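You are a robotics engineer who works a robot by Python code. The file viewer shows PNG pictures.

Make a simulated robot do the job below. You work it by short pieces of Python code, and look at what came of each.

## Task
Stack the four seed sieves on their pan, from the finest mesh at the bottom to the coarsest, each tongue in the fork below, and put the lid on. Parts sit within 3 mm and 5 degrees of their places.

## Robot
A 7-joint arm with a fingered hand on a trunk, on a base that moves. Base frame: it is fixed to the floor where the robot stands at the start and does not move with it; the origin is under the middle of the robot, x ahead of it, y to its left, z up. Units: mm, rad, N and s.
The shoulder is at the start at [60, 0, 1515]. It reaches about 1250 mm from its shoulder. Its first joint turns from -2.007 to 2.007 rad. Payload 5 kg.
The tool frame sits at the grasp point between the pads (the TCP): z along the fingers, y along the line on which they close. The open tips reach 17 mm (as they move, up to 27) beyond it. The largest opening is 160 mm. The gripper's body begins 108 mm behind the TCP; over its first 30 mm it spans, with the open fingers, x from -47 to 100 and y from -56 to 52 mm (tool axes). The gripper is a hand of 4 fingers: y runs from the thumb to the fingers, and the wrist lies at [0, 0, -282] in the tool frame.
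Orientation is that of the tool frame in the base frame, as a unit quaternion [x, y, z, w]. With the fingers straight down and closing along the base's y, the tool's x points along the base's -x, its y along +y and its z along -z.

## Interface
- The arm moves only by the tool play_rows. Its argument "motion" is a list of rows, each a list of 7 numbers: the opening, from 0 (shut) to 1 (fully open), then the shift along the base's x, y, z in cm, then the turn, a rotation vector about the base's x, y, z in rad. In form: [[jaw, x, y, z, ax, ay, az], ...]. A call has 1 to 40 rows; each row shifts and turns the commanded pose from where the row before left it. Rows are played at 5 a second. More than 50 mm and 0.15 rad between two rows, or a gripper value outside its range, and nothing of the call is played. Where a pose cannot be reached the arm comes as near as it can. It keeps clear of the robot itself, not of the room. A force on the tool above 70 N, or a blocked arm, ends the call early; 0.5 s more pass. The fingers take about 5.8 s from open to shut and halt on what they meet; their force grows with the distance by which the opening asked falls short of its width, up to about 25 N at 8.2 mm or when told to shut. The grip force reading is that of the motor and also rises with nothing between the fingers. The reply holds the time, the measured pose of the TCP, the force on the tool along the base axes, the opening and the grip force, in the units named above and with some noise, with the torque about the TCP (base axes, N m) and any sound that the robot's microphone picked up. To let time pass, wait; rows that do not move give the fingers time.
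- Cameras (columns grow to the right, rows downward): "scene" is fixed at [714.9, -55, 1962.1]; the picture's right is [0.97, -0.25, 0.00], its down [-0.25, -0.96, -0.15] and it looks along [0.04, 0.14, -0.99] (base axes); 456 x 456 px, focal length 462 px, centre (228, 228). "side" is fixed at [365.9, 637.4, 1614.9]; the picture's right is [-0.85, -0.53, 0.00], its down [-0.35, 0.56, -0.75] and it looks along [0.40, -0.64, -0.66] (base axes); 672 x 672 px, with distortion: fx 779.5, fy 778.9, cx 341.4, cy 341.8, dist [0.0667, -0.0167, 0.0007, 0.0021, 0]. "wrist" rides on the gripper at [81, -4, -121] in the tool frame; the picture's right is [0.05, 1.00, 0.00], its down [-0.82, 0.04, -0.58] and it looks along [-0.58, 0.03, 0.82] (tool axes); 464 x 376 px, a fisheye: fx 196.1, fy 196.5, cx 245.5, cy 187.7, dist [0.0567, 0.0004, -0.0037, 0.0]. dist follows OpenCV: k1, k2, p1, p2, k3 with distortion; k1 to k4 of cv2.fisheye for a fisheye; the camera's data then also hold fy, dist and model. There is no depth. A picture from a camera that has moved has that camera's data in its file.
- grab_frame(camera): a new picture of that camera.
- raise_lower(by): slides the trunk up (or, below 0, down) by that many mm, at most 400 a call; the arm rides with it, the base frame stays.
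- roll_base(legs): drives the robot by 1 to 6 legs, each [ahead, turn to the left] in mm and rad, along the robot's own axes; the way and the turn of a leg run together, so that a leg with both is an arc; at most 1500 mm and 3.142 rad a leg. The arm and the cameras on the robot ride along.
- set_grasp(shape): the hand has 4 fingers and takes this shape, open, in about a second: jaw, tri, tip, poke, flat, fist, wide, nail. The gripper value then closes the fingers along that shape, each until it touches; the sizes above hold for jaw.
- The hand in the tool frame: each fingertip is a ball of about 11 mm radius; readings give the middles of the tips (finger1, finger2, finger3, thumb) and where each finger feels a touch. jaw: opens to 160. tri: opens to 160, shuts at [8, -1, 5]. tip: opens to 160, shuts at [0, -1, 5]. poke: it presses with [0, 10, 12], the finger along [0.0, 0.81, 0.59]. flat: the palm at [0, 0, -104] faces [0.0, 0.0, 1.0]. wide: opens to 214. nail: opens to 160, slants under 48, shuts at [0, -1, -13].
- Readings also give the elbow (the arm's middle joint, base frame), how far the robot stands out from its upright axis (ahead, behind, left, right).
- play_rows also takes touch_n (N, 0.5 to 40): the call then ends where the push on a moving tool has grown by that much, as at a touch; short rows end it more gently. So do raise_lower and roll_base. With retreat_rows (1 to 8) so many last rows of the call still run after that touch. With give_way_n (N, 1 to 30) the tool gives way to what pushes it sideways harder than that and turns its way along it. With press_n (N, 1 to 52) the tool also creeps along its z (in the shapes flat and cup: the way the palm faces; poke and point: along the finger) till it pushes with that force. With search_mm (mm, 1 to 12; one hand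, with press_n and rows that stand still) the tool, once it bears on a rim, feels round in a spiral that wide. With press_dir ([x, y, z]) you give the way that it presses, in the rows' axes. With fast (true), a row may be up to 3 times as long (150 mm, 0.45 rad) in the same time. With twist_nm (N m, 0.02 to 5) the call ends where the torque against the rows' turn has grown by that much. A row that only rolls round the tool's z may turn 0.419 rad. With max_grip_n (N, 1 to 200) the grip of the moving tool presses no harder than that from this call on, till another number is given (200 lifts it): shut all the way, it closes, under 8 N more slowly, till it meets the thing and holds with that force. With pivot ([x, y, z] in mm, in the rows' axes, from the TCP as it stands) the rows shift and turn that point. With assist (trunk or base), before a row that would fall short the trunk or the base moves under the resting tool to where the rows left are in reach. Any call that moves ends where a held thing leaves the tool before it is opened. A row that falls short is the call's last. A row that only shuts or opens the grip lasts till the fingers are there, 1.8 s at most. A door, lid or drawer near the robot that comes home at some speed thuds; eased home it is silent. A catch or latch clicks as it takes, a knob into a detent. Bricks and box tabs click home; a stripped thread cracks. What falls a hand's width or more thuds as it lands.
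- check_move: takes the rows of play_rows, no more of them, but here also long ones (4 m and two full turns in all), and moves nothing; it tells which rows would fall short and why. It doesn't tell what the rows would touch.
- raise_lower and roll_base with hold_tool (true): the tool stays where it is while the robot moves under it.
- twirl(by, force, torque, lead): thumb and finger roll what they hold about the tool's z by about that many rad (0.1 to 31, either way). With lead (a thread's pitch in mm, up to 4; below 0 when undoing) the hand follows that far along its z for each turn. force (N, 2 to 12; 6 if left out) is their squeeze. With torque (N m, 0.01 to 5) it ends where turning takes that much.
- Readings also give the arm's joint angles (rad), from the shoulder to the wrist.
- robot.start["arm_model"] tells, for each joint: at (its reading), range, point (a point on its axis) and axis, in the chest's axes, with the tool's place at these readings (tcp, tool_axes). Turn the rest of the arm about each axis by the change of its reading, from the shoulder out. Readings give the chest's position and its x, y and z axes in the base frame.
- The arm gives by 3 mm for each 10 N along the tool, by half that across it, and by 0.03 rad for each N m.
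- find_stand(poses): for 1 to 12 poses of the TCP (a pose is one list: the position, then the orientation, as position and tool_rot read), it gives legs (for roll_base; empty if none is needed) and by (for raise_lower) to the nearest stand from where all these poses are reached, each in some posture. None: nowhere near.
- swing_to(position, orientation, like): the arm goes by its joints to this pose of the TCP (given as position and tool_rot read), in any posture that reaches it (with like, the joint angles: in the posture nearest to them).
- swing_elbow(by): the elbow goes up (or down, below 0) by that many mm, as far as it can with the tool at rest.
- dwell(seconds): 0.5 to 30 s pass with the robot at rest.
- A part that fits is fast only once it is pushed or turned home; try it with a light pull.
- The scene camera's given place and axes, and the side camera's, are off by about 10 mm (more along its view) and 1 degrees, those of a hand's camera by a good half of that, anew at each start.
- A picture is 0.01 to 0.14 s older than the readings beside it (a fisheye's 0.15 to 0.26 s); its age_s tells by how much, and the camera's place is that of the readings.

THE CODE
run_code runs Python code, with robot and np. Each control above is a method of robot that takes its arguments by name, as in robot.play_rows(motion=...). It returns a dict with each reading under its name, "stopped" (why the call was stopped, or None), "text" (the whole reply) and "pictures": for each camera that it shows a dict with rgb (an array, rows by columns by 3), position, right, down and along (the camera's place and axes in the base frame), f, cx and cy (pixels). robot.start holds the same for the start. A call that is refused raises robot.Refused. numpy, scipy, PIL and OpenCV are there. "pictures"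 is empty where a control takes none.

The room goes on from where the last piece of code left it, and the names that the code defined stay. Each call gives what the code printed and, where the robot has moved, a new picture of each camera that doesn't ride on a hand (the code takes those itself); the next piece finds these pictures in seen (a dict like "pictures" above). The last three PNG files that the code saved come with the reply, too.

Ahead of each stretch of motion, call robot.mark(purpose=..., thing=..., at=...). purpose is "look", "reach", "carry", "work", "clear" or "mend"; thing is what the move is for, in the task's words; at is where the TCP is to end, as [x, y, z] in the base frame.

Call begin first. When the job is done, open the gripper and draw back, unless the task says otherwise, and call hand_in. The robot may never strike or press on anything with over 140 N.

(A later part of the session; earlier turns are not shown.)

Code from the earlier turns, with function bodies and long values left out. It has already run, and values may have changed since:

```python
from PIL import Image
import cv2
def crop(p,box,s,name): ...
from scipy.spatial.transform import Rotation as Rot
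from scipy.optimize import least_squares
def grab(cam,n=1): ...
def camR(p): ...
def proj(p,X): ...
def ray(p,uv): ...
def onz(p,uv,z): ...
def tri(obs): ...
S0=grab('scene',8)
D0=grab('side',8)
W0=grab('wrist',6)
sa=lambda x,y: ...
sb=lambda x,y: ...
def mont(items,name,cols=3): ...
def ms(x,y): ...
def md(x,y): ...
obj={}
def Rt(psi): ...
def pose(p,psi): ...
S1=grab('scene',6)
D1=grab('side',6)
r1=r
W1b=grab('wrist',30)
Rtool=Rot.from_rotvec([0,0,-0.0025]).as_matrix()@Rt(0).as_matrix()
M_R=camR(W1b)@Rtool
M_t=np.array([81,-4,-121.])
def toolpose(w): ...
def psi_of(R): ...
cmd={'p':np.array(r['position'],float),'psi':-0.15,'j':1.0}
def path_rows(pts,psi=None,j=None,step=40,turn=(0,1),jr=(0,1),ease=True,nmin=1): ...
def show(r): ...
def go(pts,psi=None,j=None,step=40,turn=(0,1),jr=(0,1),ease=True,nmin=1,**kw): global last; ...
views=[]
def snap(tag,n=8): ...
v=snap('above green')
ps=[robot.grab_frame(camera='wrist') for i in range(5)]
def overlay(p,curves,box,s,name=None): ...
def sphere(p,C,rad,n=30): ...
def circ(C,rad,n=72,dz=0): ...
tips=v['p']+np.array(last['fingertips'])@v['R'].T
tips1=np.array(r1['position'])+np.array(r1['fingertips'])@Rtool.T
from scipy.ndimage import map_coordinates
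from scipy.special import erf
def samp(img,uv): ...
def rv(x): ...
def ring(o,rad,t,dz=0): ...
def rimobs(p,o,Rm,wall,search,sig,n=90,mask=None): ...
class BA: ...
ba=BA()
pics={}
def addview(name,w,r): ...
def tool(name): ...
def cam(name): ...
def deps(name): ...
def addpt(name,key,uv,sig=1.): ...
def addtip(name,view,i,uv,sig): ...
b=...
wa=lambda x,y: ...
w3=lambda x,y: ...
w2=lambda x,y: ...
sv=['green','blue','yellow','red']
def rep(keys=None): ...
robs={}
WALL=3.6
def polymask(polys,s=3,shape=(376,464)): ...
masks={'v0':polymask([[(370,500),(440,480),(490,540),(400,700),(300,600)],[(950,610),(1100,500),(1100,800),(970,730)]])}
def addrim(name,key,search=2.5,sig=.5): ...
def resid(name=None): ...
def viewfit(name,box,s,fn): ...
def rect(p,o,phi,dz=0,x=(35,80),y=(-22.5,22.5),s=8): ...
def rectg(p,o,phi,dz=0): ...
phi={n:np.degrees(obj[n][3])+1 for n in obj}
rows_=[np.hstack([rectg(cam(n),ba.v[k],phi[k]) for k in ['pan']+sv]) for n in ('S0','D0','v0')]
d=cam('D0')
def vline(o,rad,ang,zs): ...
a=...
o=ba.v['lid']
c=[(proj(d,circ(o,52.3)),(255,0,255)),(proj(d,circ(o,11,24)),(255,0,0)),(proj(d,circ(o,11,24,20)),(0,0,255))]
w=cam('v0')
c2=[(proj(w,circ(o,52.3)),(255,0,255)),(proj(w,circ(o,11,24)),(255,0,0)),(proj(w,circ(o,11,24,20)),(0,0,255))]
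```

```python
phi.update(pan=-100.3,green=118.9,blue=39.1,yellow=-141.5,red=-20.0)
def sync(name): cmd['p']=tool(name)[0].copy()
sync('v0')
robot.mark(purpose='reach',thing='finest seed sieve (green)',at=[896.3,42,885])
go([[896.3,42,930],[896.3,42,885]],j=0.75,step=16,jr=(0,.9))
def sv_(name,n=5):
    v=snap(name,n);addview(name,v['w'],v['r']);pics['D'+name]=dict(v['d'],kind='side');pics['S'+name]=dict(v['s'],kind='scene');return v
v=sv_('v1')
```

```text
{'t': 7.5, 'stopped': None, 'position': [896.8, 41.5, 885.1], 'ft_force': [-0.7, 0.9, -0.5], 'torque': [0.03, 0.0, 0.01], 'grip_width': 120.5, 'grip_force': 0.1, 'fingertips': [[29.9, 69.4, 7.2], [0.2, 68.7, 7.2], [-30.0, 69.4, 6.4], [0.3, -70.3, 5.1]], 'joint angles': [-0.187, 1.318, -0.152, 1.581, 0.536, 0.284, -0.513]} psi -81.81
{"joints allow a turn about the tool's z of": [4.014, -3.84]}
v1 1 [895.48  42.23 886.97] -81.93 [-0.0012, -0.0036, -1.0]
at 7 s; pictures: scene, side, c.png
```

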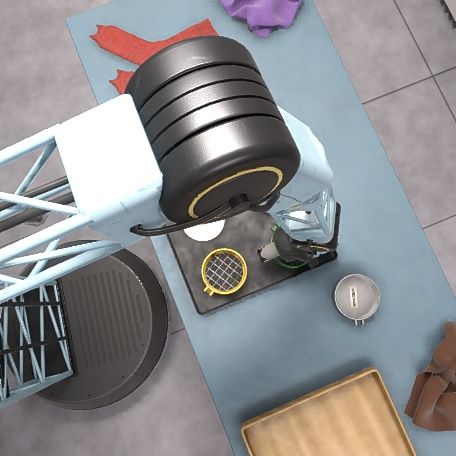

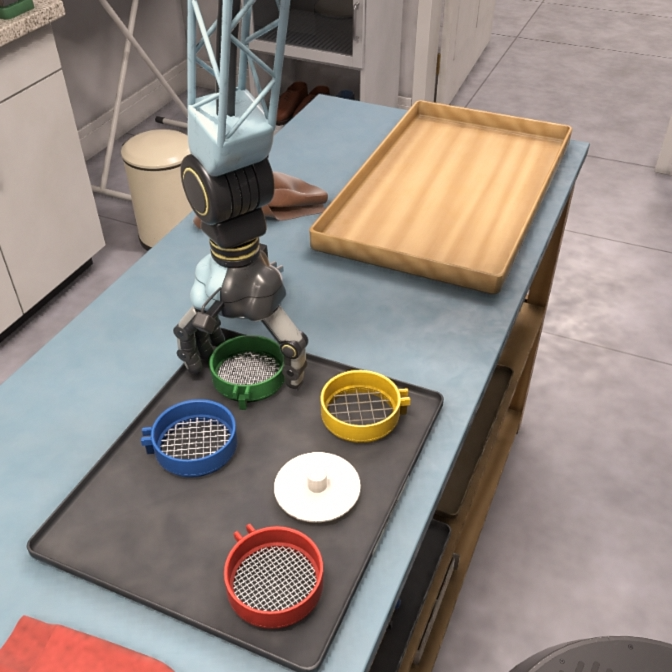

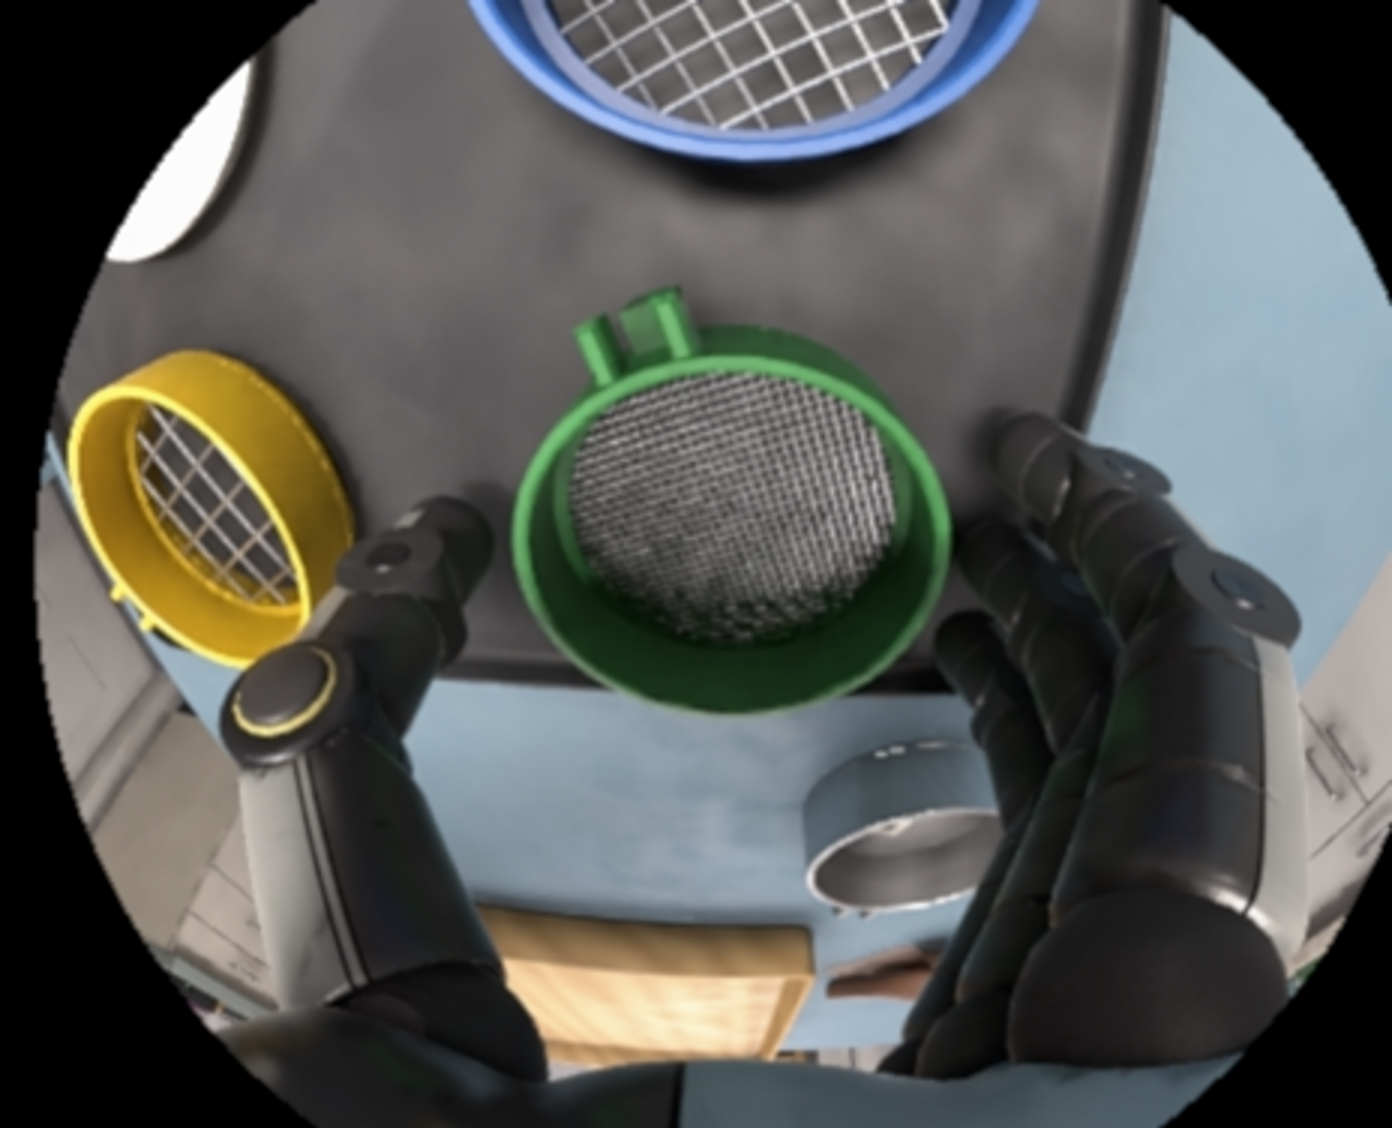

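```python
raw={'W0':(W0,robot.start),'W1':(W1b,r1)}
def remount():
    global M_t0,M_R0
    for v in views: raw['v0' if v['tag']=='above green' else v['tag']]=(v['w'],v['r'])
    M_R0=Rot.from_matrix([camR(w)@Rot.from_quat(r['tool_rot']).as_matrix() for w,r in raw.values()]).mean().as_matrix()
    T=np.array([(camR(w).T@M_R0).T@(w['position']-r['position']) for w,r in raw.values()]);M_t0=np.median(T,0)
    for n,(w,r) in raw.items():
        p,R=toolpose(w);R2=Rot.from_quat(r['tool_rot']).as_matrix()
        pics[n]['tR']=Rot.from_matrix([R,R2]).mean().as_matrix();pics[n]['tp']=(p+np.array(r['position']))/2
    return T
def toolpose(w):
    R=camR(w).T@M_R0; return w['position']-R@M_t0,R
print(remount())
FM=polymask([[(330,570),(400,500),(450,485),(505,530),(470,650),(410,760),(480,950),(560,1060),(280,1060),(210,700),(260,640),(310,620)],[(985,440),(1030,400),(1180,480),(1320,620),(1320,1000),(880,1080),(985,800),(925,640),(955,540)]])
masks['v1']=FM
for s_ in (3,1.5):
    for k in ['green','yellow','blue','pan']: addrim('v1',k,s_)
    ba.solve(its=5)
rep();resid('v1');p,R=tool('v1');print(p,R.T@(ba.v['green']-p))
off=R.T@(ba.v['green']-p)
if np.linalg.norm(off[:2])<2:
    last=robot.play_rows(motion=[[0.5,0,0,0,0,0,0]],max_grip_n=14);cmd['j']=0.5;show(last);print(last['text'])
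    v=sv_('v2')
```

```text
[[  80.69   -4.5  -122.67]
 [  79.91   -3.36 -121.56]
 [  80.74   -5.09 -122.33]
 [  81.83   -4.96 -122.93]]
scene [0.0058, -0.0075, 0.0174, -0.2438, 6.2269, -7.7898] [0.004, 0.004, 0.002, 3.813, 3.838, 2.271]
side [-0.0001, -0.0027, 0.0079, -7.2038, 0.6057, 0.8476] [0.001, 0.001, 0.002, 2.21, 2.056, 1.602]
mount [0.0058, -0.0081, 0.0069, 0.7683, 1.4846, 5.0749] [0.001, 0.002, 0.002, 0.674, 0.714, 0.78]
Rm [50.4003] [0.108]
pan [1010.3013, -107.7793, 887.1317] [0.777, 0.889, 0.979]
green [896.1595, 41.6159, 890.8178] [0.682, 0.663, 0.924]
blue [874.3357, 179.7618, 890.7466] [0.858, 0.685, 0.924]
yellow [727.3721, 19.805, 890.6975] [0.609, 0.741, 0.922]
red [672.4419, 284.8962, 890.6708] [1.039, 0.938, 0.93]
lid [706.7064, 153.6473, 863.7542] [1.688, 1.709, 2.546]
('rim', 'v1', 'green') 70 0.4
('rim', 'v1', 'yellow') 76 0.25
('rim', 'v1', 'blue') 32 0.19
('rim', 'v1', 'pan') 56 0.39
[896.98  42.6  885.21] [-0.88 -0.95 -5.6 ]
{'t': 9.0, 'stopped': None, 'position': [896.9, 41.7, 885.5], 'ft_force': [0.4, -1.0, -0.3], 'torque': [-0.03, -0.01, -0.02], 'grip_width': 91.7, 'grip_force': 14.4, 'fingertips': [[30.3, 50.7, 7.1], [-0.2, 59.6, 6.0], [-29.8, 52.1, 8.2], [0.4, -61.6, 5.0]], 'joint angles': [-0.188, 1.316, -0.154, 1.581, 0.536, 0.286, -0.511]} psi -81.81
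{'mean force': [-0.04, -0.01, 0.11], 'touch': [[25.9, 43.5, 7.2], [0.7, 51.4, 6.0], [-26.7, 43.9, 7.1], [-1.8, -51.8, 3.6]], "joints allow a turn about the tool's z of": [4.014, -3.84]}
t: 9.0
position: [896.9, 41.7, 885.5]
tool_rot: [0.655, 0.756, -0.002, 0.0]
ft_force: [0.4, -1.0, -0.3]
mean force: [-0.04, -0.01, 0.11]
torque: [-0.03, -0.01, -0.02]
grip_width: 91.7
grip_force: 14.4
shape: jaw
fingertips: [[30.3, 50.7, 7.1], [-0.2, 59.6, 6.0], [-29.8, 52.1, 8.2], [0.4, -61.6, 5.0]]
touch: [[25.9, 43.5, 7.2], [0.7, 51.4, 6.0], [-26.7, 43.9, 7.1], [-1.8, -51.8, 3.6]]
joint angles: [-0.188, 1.316, -0.154, 1.581, 0.536, 0.286, -0.511]
elbow: [736.5, 81.6, 1599.7]
joints allow a turn about the tool's z of: [4.014, -3.84]
trunk travel left (down, up): [-870.0, 120.0]
robot x, y, heading: [185.4, -2.2, -0.003]
stands out: [801.0, 310.0, 350.0, 350.0]
chest position: [188.3, -1.1, 1516.5]
chest axes: [[1.0, -0.0026, -0.0001], [0.0026, 1.0, -0.0001], [0.0001, 0.0001, 1.0]]
v2 2 [896.53  42.8  885.9 ] -81.86 [-0.0007, -0.0038, -1.0]
at 9 s; pictures: scene, side, c.png
```

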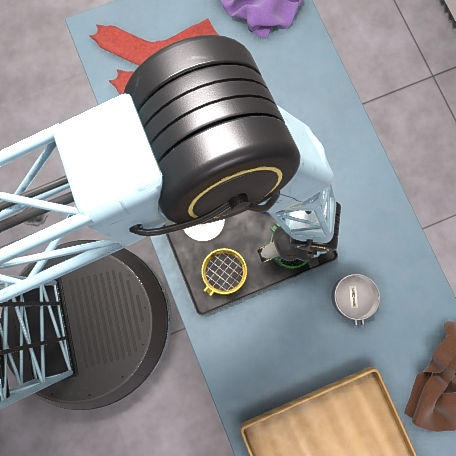

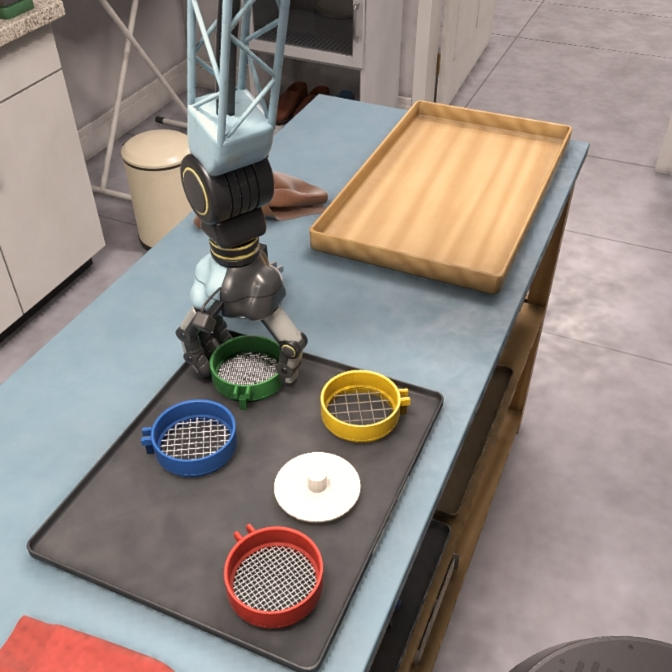

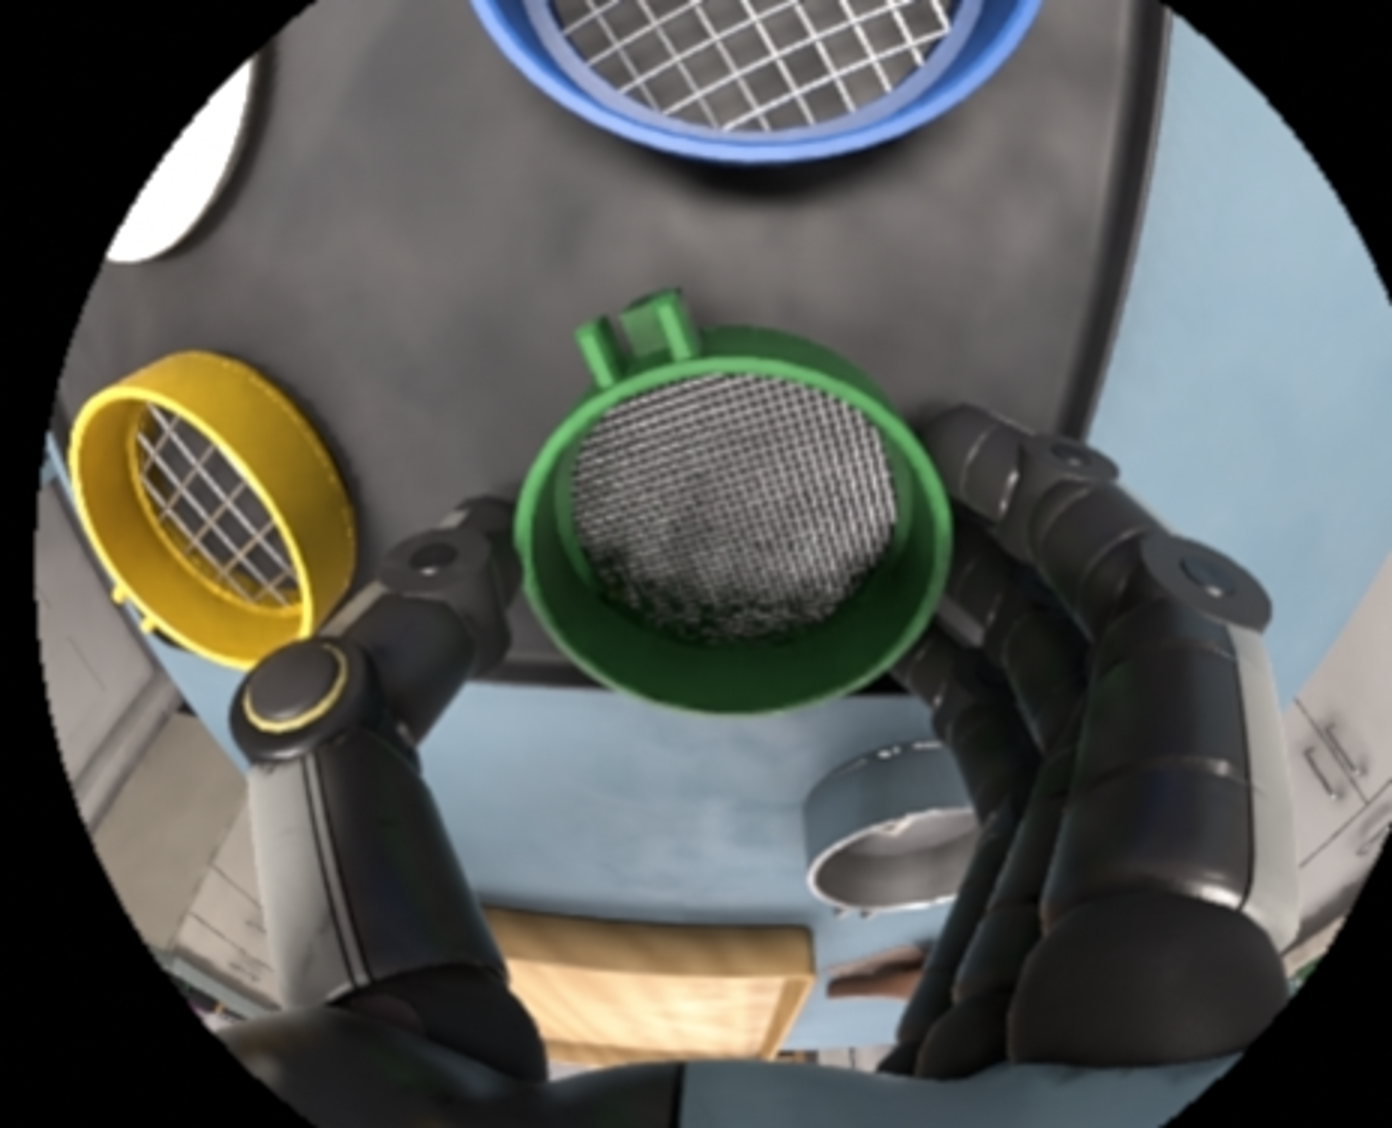

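```python
cmd['p']=np.array([896.9,42.3,885.4]);cmd['psi']=-81.85
pts=[[897,42,962],[1010,-108,962],[1010,-108,938]]
rows,_=path_rows(pts,58.9,turn=(.1,.92),step=25)
print(len(rows),robot.check_move(motion=rows)['text'])
if 'every row is in reach' in robot.check_move(motion=rows)['text']:
    robot.mark(purpose='carry',thing='finest seed sieve (green)',at=[1010,-108,909])
    go(pts,58.9,turn=(.1,.92),step=25);v=sv_('v3')
```

```text
26 every row is in reach
fingertips at the last pose, as now bent (base frame): [[951.0, -107.0, 931.0], [959.0, -77.0, 932.0], [981.0, -56.0, 931.0], [1063.0, -140.0, 933.0]]
{'t': 14.6, 'stopped': None, 'position': [1011.3, -108.9, 937.9], 'ft_force': [-0.4, 0.3, -1.3], 'torque': [-0.01, 0.02, 0.01], 'grip_width': 90.8, 'grip_force': 14.5, 'fingertips': [[30.3, 50.7, 7.1], [0.0, 59.0, 5.8], [-29.6, 52.5, 5.9], [0.4, -62.2, 4.5]], 'joint angles': [0.305, 1.353, 0.278, 1.271, -0.508, 0.585, -2.409]} psi 58.57
{'touch': [[26.0, 43.8, 7.7], [1.0, 50.8, 5.5], [-27.1, 43.5, 5.7], [-1.0, -51.9, 3.8]], "joints allow a turn about the tool's z of": [6.283, -0.873]}
v3 3 [1009.81 -108.13  937.04] 58.65 [0.0012, -0.0002, -1.0]
at 15 s; pictures: scene, side, c.png
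```

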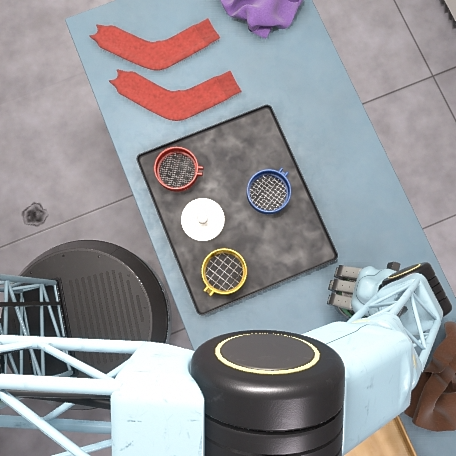

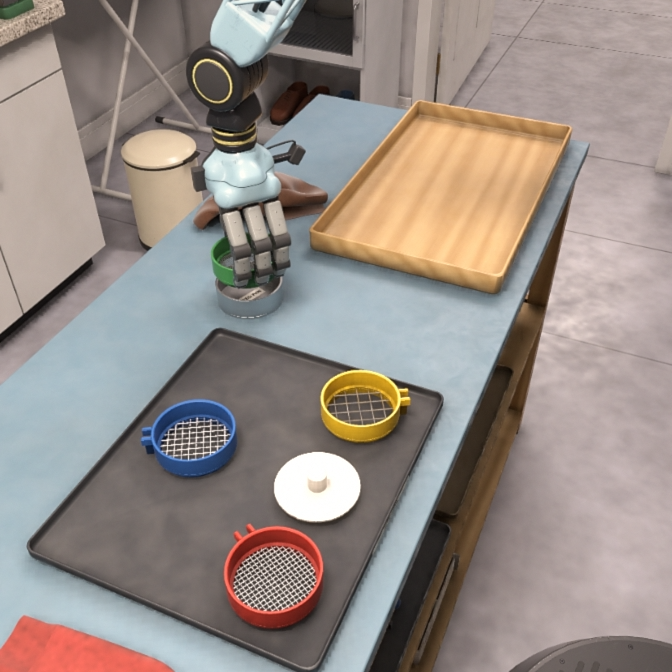

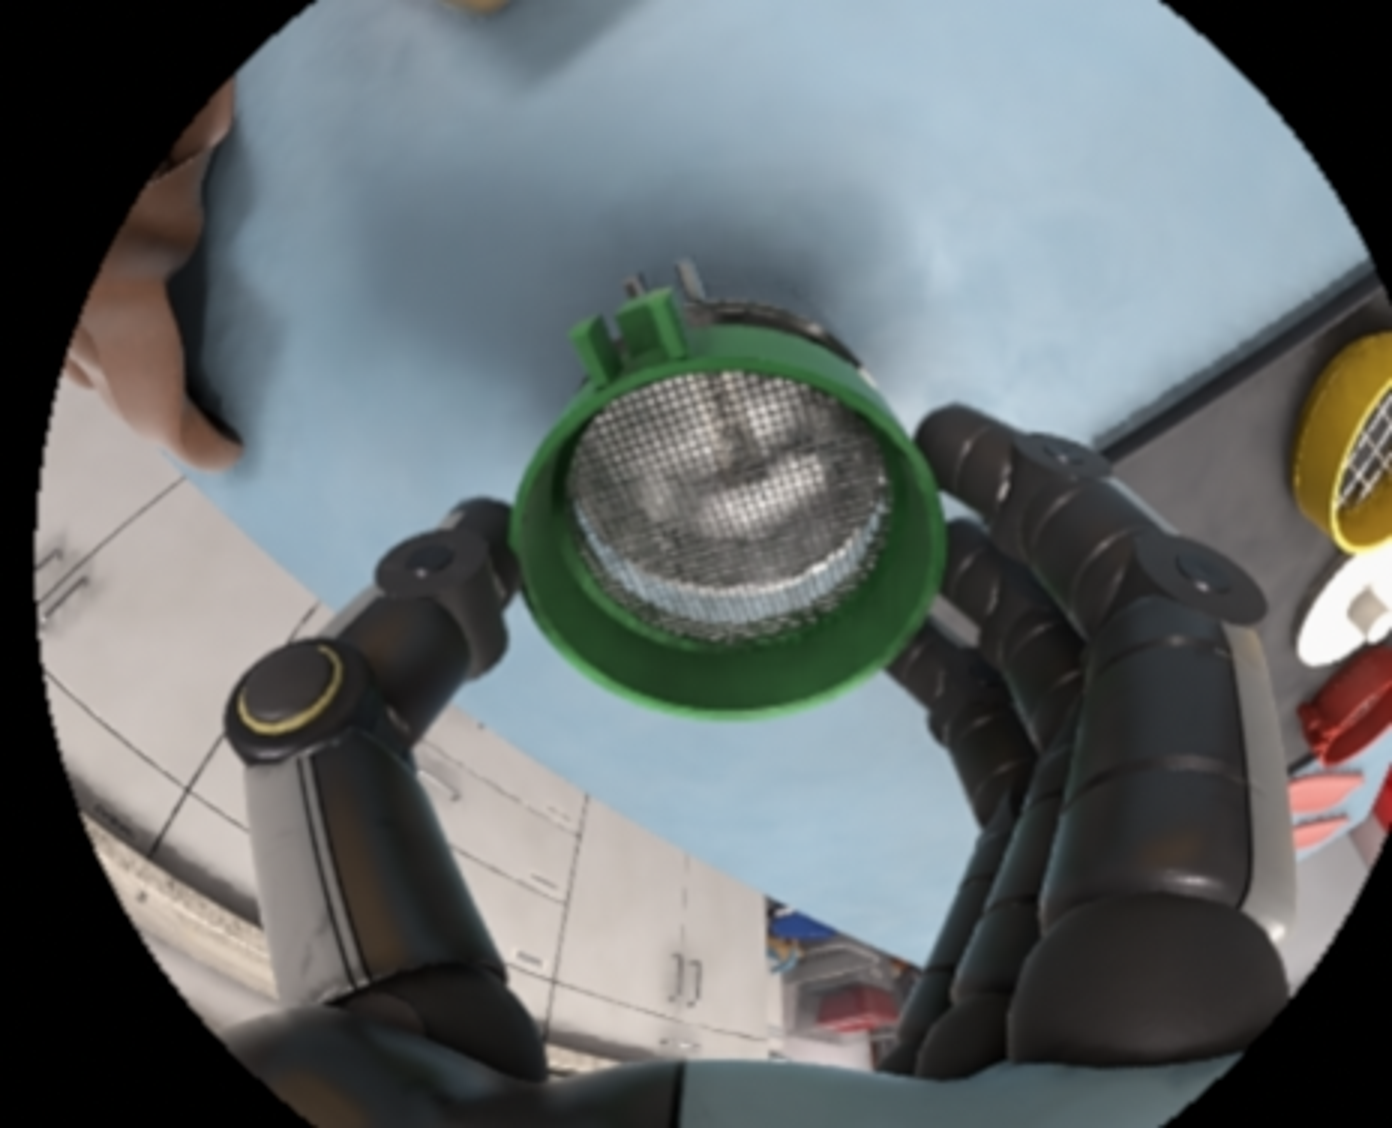

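```python
from scipy.ndimage import gaussian_filter1d
print(remount())
ba.solve(its=3)
chroma={'green':np.array([-.5,1,-.5]),'red':np.array([1,-.5,-.5]),'blue':np.array([-.3,-.7,1]),'yellow':np.array([.5,.5,-1]),'lum':np.array([1,1,1])/3}
def edgeobs(p,o,rad,dz,t,vec,sign,search=3,thr=4):
    u=proj(p,ring(o,rad,t,dz));tg=proj(p,ring(o,rad,t+.01,dz))-u;tg/=np.linalg.norm(tg,axis=1)[:,None];nr=np.c_[tg[:,1],-tg[:,0]]
    nr*=np.sign(((proj(p,ring(o,rad+1,t,dz))-u)*nr).sum(1))[:,None]
    x=np.arange(-search-1,search+1.01,.1)
    Y=np.mean([samp(p['rgbf'],u[:,None]+x[None,:,None]*nr[:,None]+a*tg[:,None])@vec for a in(-1,0,1)],0)
    G=gaussian_filter1d(Y,5,axis=1,order=1,mode='nearest')*10*sign;G=G[:,10:-10];x=x[10:-10]
    k=G.argmax(1);ok=(k>0)&(k<len(x)-1)&(G.max(1)>thr)
    return np.c_[t,u+x[k][:,None]*nr,nr][ok]
RO,RI,HW=52.2,48.6,27.5
def fitheld(name,col,o0,segs=None,free=5,draw=None):
    p=cam(name);th=np.radians(psi_of(tool(name)[1])+180);o=np.r_[o0[:3],0,0]
    rg=lambda a,b:th+np.radians(np.arange(a,b,2.))
    segs=segs or [(RO,0,rg(58,84),-1),(RO,0,rg(108,300),-1),(RI,0,rg(-40,40),1),(RO,-HW,rg(-40,0),-1)]
    for s_ in (5,3,2):
        E=[edgeobs(p,o,r_,dz,t,chroma[col],sg,s_) for r_,dz,t,sg in segs]
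        def f(x):
            oo=np.r_[x,o[free:]];return np.concatenate([((proj(p,ring(oo,s[0],e[:,0],s[1]))-e[:,1:3])*e[:,3:]).sum(1) for s,e in zip(segs,E)])
        sol=least_squares(f,o[:free],loss='cauchy',f_scale=.4,x_scale=[1,1,1,.02,.02][:free]);o[:free]=sol.x
    print(name,col,o[:3],'tilt deg',np.degrees(o[3:]),'res',np.median(abs(sol.fun)).round(2),len(sol.fun),'in tool',tool(name)[1].T@(o[:3]-tool(name)[0]),'skirt',ring(o,0,np.zeros(1),-35)[0])
    return o,[(e[:,1:3],(255,255,0)) for e in E]
for n in('v1','v2'): fitheld(n,'green',ba.v['green'])
og,E=fitheld('v3','green',tool('v3')[0]+[0,0,5.6])
def box(o,ph,x,y,z,n=6):
    c,s=np.cos(np.radians(ph)),np.sin(np.radians(ph));L=[]
    for u in np.linspace(0,1,n):
        xx=x[0]+u*(x[1]-x[0]);yy=y[0]+u*(y[1]-y[0]);L+=[(xx,y[0],z),(xx,y[1],z),(x[1],yy,z)]
    L=np.array(L)@np.array([[c,s,0],[-s,c,0],[0,0,1]])
    if len(o)>=5: L=L@rv([o[3],o[4],0]).T
    return L+o[:3]
def fork(o,ph): return np.vstack([box(o,ph,(52,63.7),(6.2,9.8),0),box(o,ph,(52,63.7),(-9.8,-6.2),0)])
T=np.linspace(0,2*np.pi,120);w=cam('v3')
overlay(w,E+[(proj(w,ring(ba.v['pan'],r_,T)),(255,0,255)) for r_ in(RO,RI)]+[(proj(w,fork(ba.v['pan'],phi['pan'])),(255,0,255)),(proj(w,fork(og,phi['pan'])),(255,0,0))],(160,75,330,250),7,'a.png')
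Image.fromarray(np.hstack([rectg(cam('v1'),ba.v['green'],phi['green']),rectg(w,og,phi['pan']),rectg(w,og,phi['pan'],-15),rectg(w,ba.v['pan'],phi['pan'])])).save('b.png')
d=cam('Dv3');overlay(d,[(proj(d,ring(og,RO,T[::2],z)),(255,0,0)) for z in(0,-HW)]+[(proj(d,ring(ba.v['pan'],RO,T[::2])),(255,0,255))],(195,215,305,325),9,'c.png');print(ba.v['pan'],tool('v3')[0])
```

```text
[[  80.7    -4.57 -122.65]
 [  79.93   -3.43 -121.55]
 [  80.76   -5.16 -122.31]
 [  81.84   -5.04 -122.91]
 [  81.87   -5.02 -122.88]
 [  80.85   -3.13 -121.62]]
v1 green [896.33  41.41 890.51] tilt deg [-0.27  0.26] res 0.2 168 in tool [-1.06 -0.81 -5.29] skirt [896.18  41.25 855.51]
v2 green [896.49  40.79 890.91] tilt deg [-0.41  0.1 ] res 0.2 169 in tool [-1.39 -0.43 -5.2 ] skirt [896.43  40.55 855.91]
v3 green [1012.59 -108.43  942.6 ] tilt deg [ 1.16 -1.12] res 0.11 169 in tool [-1.1  -1.7  -5.13] skirt [1013.27 -107.72  907.62]
[1010.29 -107.79  887.14] [1010.58 -108.49  937.47]
at 15 s; pictures: a.png, b.png, c.png
```

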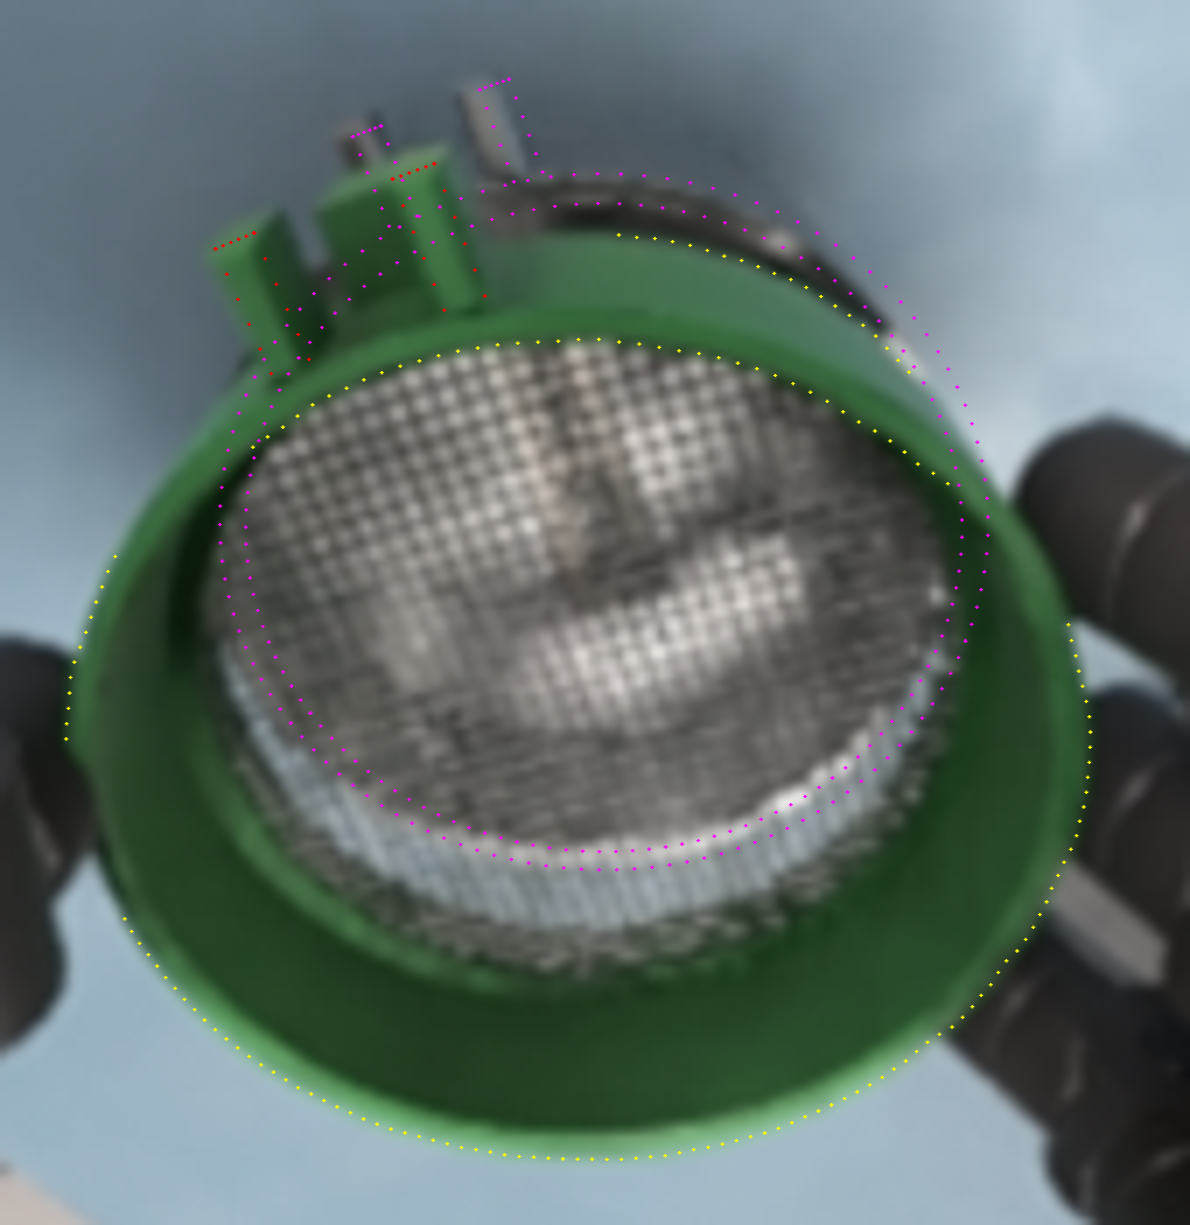

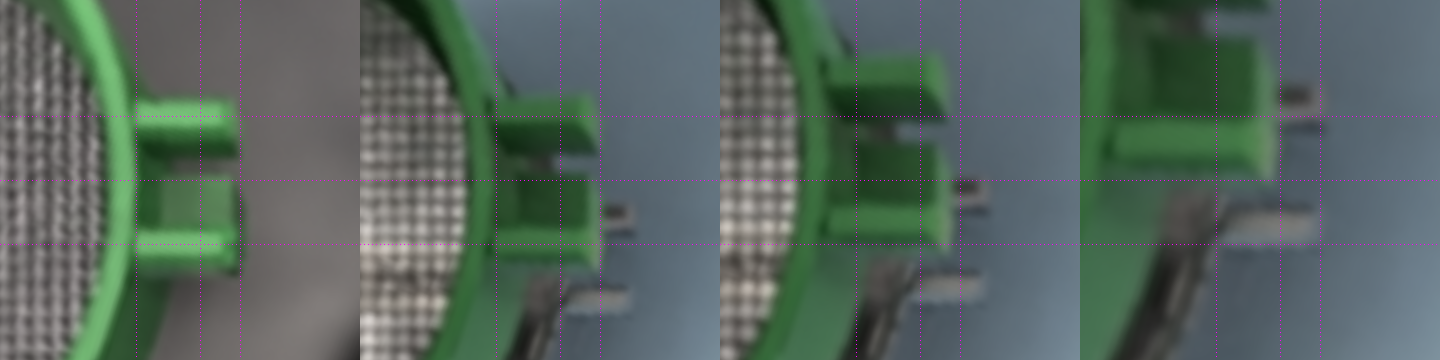

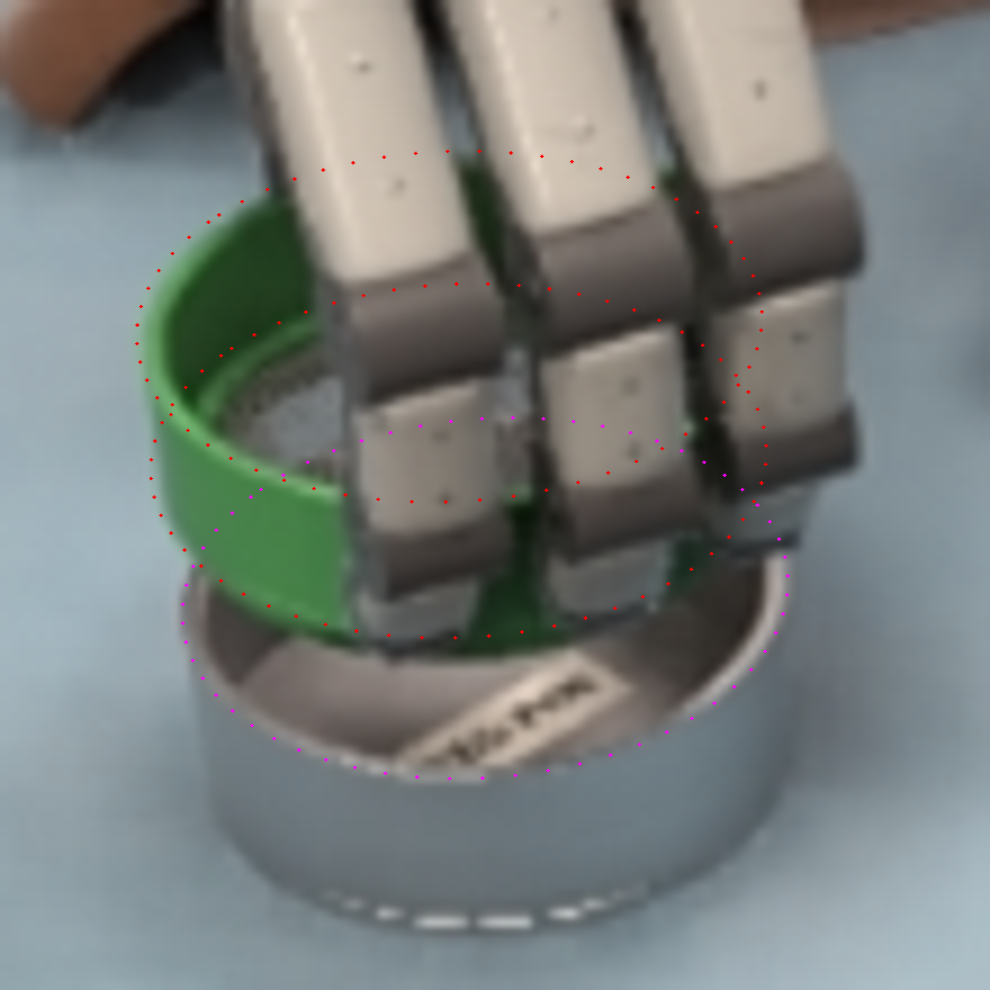

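```python
def ptsobs(p,o,rad,uv,dz=0):
    t=np.linspace(0,2*np.pi,1440);u=proj(p,ring(o,rad,t,dz));uv=np.array(uv,float)
    t=t[np.argmin(((u[None]-uv[:,None])**2).sum(2),1)];tg=proj(p,ring(o,rad,t+.01,dz))-proj(p,ring(o,rad,t-.01,dz));tg/=np.linalg.norm(tg,axis=1)[:,None]
    return np.c_[t,uv,tg[:,1],-tg[:,0]]
def addobs(name,key,o,dr=0,dz=0,sig=.4,tag=''):
    ba.f[('rim',name,key,tag)]=(deps(name)+[key,'Rm'],lambda:((proj(cam(name),ring(ba.v[key],ba.v['Rm'][0]+dr,o[:,0],dz))-o[:,1:3])*o[:,3:5]).sum(1)/sig)
uv=np.array([(600,194),(680,205),(780,245),(900,350),(590,858),(700,845),(790,803),(850,760),(880,728),(450,838),(520,853)])/7+[159.5,74.5]
w=cam('v3');o=ba.v['pan'].copy()
for i in range(3):
    e=ptsobs(w,o,50.4,uv)
    th=np.radians(58.6+180);e2=edgeobs(w,o,RO,0,th+np.radians(np.arange(105,150,3.)),np.array([-.2,.3,.9]),1,3)
    sol=least_squares(lambda x:np.r_[((proj(w,ring(np.r_[x,o[2]],50.4,e[:,0]))-e[:,1:3])*e[:,3:]).sum(1),.6*((proj(w,ring(np.r_[x,o[2]],RO,e2[:,0]))-e2[:,1:3])*e2[:,3:]).sum(1)],o[:2]);o[:2]=sol.x
print('pan in this view',o,sol.fun,'green bottom',ring(og,0,np.zeros(1),-31))
Image.fromarray(np.hstack([rectg(w,og,phi['pan']),rectg(w,o,phi['pan'])])).resize((1440,720)).save('b.png')
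addobs('v3','pan',e,sig=.25,tag='m');addobs('v3','pan',e2,dr=1.8,tag='o')
masks['v3']=polymask([[(1130,530),(1280,560),(1310,1000),(1100,1000)]])
addrim('v3','yellow',3);ba.solve();rep();resid('v3');print(ba.v['pose_v3'],ba.v['pose_v1'])
og,E=fitheld('v3','green',tool('v3')[0]+[0,0,5.6]);print(tool('v3')[0])
```

```text
pan in this view [1012.73 -109.09  887.14] [-0.67 -0.55 -0.48  0.12 -0.41 -0.   -0.4  -0.18 -0.22  0.09 -0.34  0.24  0.18  0.12 -0.06 -0.36 -0.42  0.36  0.18 -0.54  0.9   0.9   0.48  0.72] green bottom [[1013.19 -107.8   911.62]]
scene [0.0058, -0.0084, 0.0177, -0.4834, 5.9437, -6.7048] [0.004, 0.004, 0.002, 3.811, 3.798, 2.148]
side [-0.0001, -0.0031, 0.0083, -7.899, 1.7745, 1.0601] [0.001, 0.001, 0.002, 2.102, 1.956, 1.535]
mount [0.0038, -0.0079, 0.007, 0.7803, 2.1252, 5.4598] [0.001, 0.002, 0.002, 0.421, 0.455, 0.603]
Rm [50.5143] [0.09]
pan [1011.6643, -108.0165, 886.1252] [0.353, 0.337, 0.661]
green [897.2368, 41.6088, 889.7018] [0.335, 0.336, 0.656]
blue [875.3153, 180.069, 889.5927] [0.567, 0.481, 0.656]
yellow [728.0753, 19.6963, 889.4901] [0.473, 0.586, 0.654]
red [672.917, 285.3654, 889.4583] [0.909, 0.874, 0.662]
lid [707.0047, 154.2773, 863.6131] [1.633, 1.671, 2.509]
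('rim', 'v3', 'pan', 'm') 11 0.84
('rim', 'v3', 'pan', 'o') 13 1.44
('rim', 'v3', 'yellow') 24 0.22
[ 0.    0.   -0.   -0.32 -0.04  0.65] [-0.    0.   -0.    0.55  0.64 -0.51]
v3 green [1011.5  -108.04  942.87] tilt deg [ 1.24 -0.95] res 0.1 169 in tool [-1.06 -0.81 -4.75] skirt [1012.08 -107.28  907.88]
[1010.25 -108.52  938.12]
at 15 s; pictures: b.png
```

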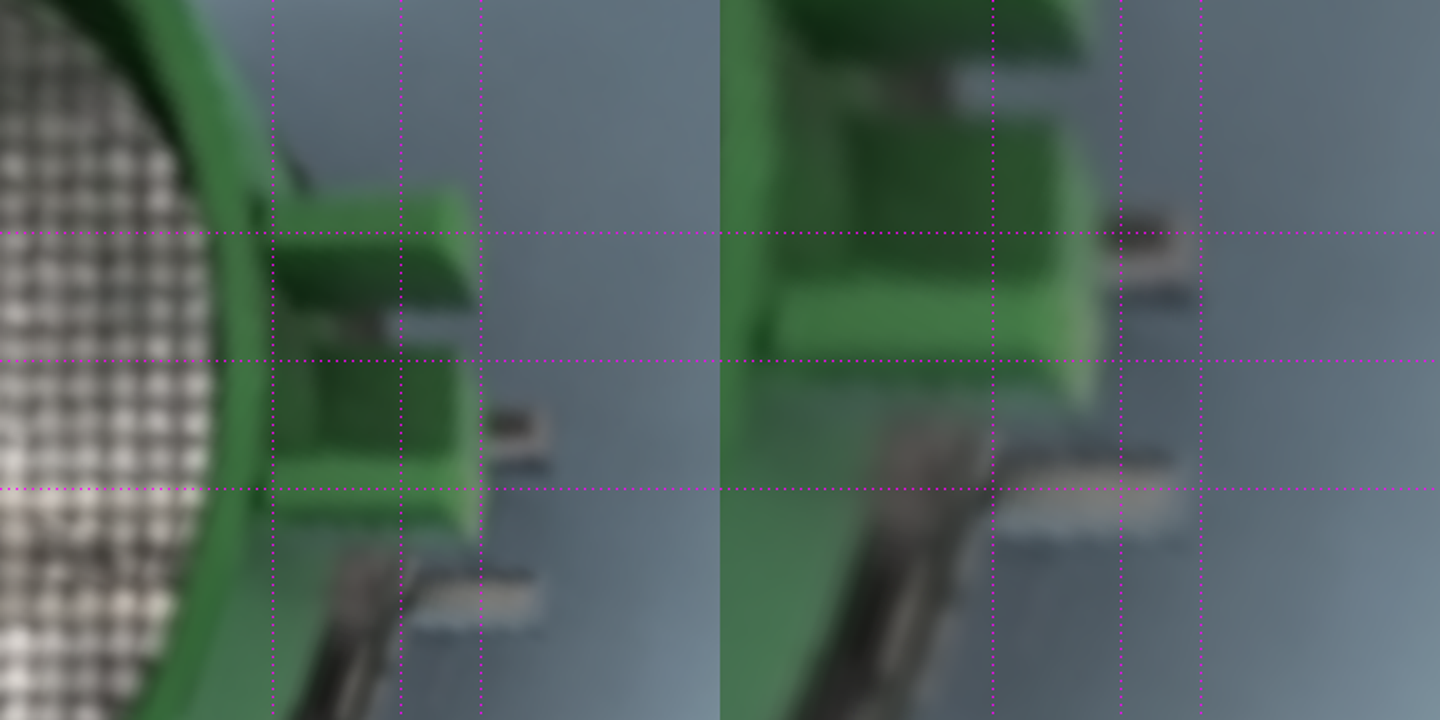

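```python
sync('v3');cmd['psi']=58.6
c0=cmd['p']+[-.3,-1.0,0]
robot.mark(purpose='carry',thing='finest seed sieve (green)',at=[1010,-109.5,909])
go([c0+[0,0,-12],c0+[0,0,-31.5]],57.7,turn=(0,.4),step=3,ease=False,touch_n=4);print(last['text']);v=sv_('v4')
og4,E=fitheld('v4','green',tool('v4')[0]+[1,0,5])
```

```text
{'t': 17.4, 'stopped': "stopped in row 11: the force on the tool changed by as much as was asked; the commanded pose now lies on the row's line, as far along as the tool got", 'position': [1010.6, -108.2, 909.6], 'ft_force': [0.0, 0.0, 1.2], 'torque': [0.02, 0.09, 0.01], 'grip_width': 90.0, 'grip_force': 14.1, 'fingertips': [[30.3, 50.7, 7.1], [0.0, 59.0, 5.8], [-29.6, 52.5, 5.9], [0.4, -62.2, 4.5]], 'joint angles': [0.302, 1.403, 0.274, 1.225, -0.51, 0.579, -2.405]} psi 58.05
{'touch': [[26.5, 43.5, 7.0], [0.9, 50.8, 6.1], [-26.8, 44.1, 6.0], [-1.1, -52.9, 5.0]], "joints allow a turn about the tool's z of": [6.283, -0.873], 'stopped in row 11': "the force on the tool changed by as much as was asked; the commanded pose now lies on the row's line, as far along as the tool got"}
t: 17.4
position: [1010.6, -108.2, 909.6]
tool_rot: [-0.485, 0.874, 0.0, 0.0]
ft_force: [0.0, 0.0, 1.2]
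torque: [0.02, 0.09, 0.01]
grip_width: 90.0
grip_force: 14.1
shape: jaw
fingertips: [[30.3, 50.7, 7.1], [0.0, 59.0, 5.8], [-29.6, 52.5, 5.9], [0.4, -62.2, 4.5]]
touch: [[26.5, 43.5, 7.0], [0.9, 50.8, 6.1], [-26.8, 44.1, 6.0], [-1.1, -52.9, 5.0]]
joint angles: [0.302, 1.403, 0.274, 1.225, -0.51, 0.579, -2.405]
elbow: [729.5, -138.5, 1554.6]
joints allow a turn about the tool's z of: [6.283, -0.873]
trunk travel left (down, up): [-870.0, 120.0]
robot x, y, heading: [185.4, -2.2, -0.003]
stands out: [913.0, 310.0, 350.0, 350.0]
chest position: [188.2, -1.3, 1515.9]
chest axes: [[1.0, -0.0026, -0.0001], [0.0026, 1.0, 0.0], [0.0001, 0.0, 1.0]]
stopped in row 11: the force on the tool changed by as much as was asked; the commanded pose now lies on the row's line, as far along as the tool got
v4 4 [1009.99 -108.79  908.19] 58.2 [0.0007, -0.0008, -1.0]
v4 green [1011.83 -107.96  913.79] tilt deg [ 0.89 -0.68] res 0.1 169 in tool [-1.26 -1.02 -4.9 ] skirt [1012.24 -107.41  878.8 ]
at 17 s; pictures: scene, side, c.png
```

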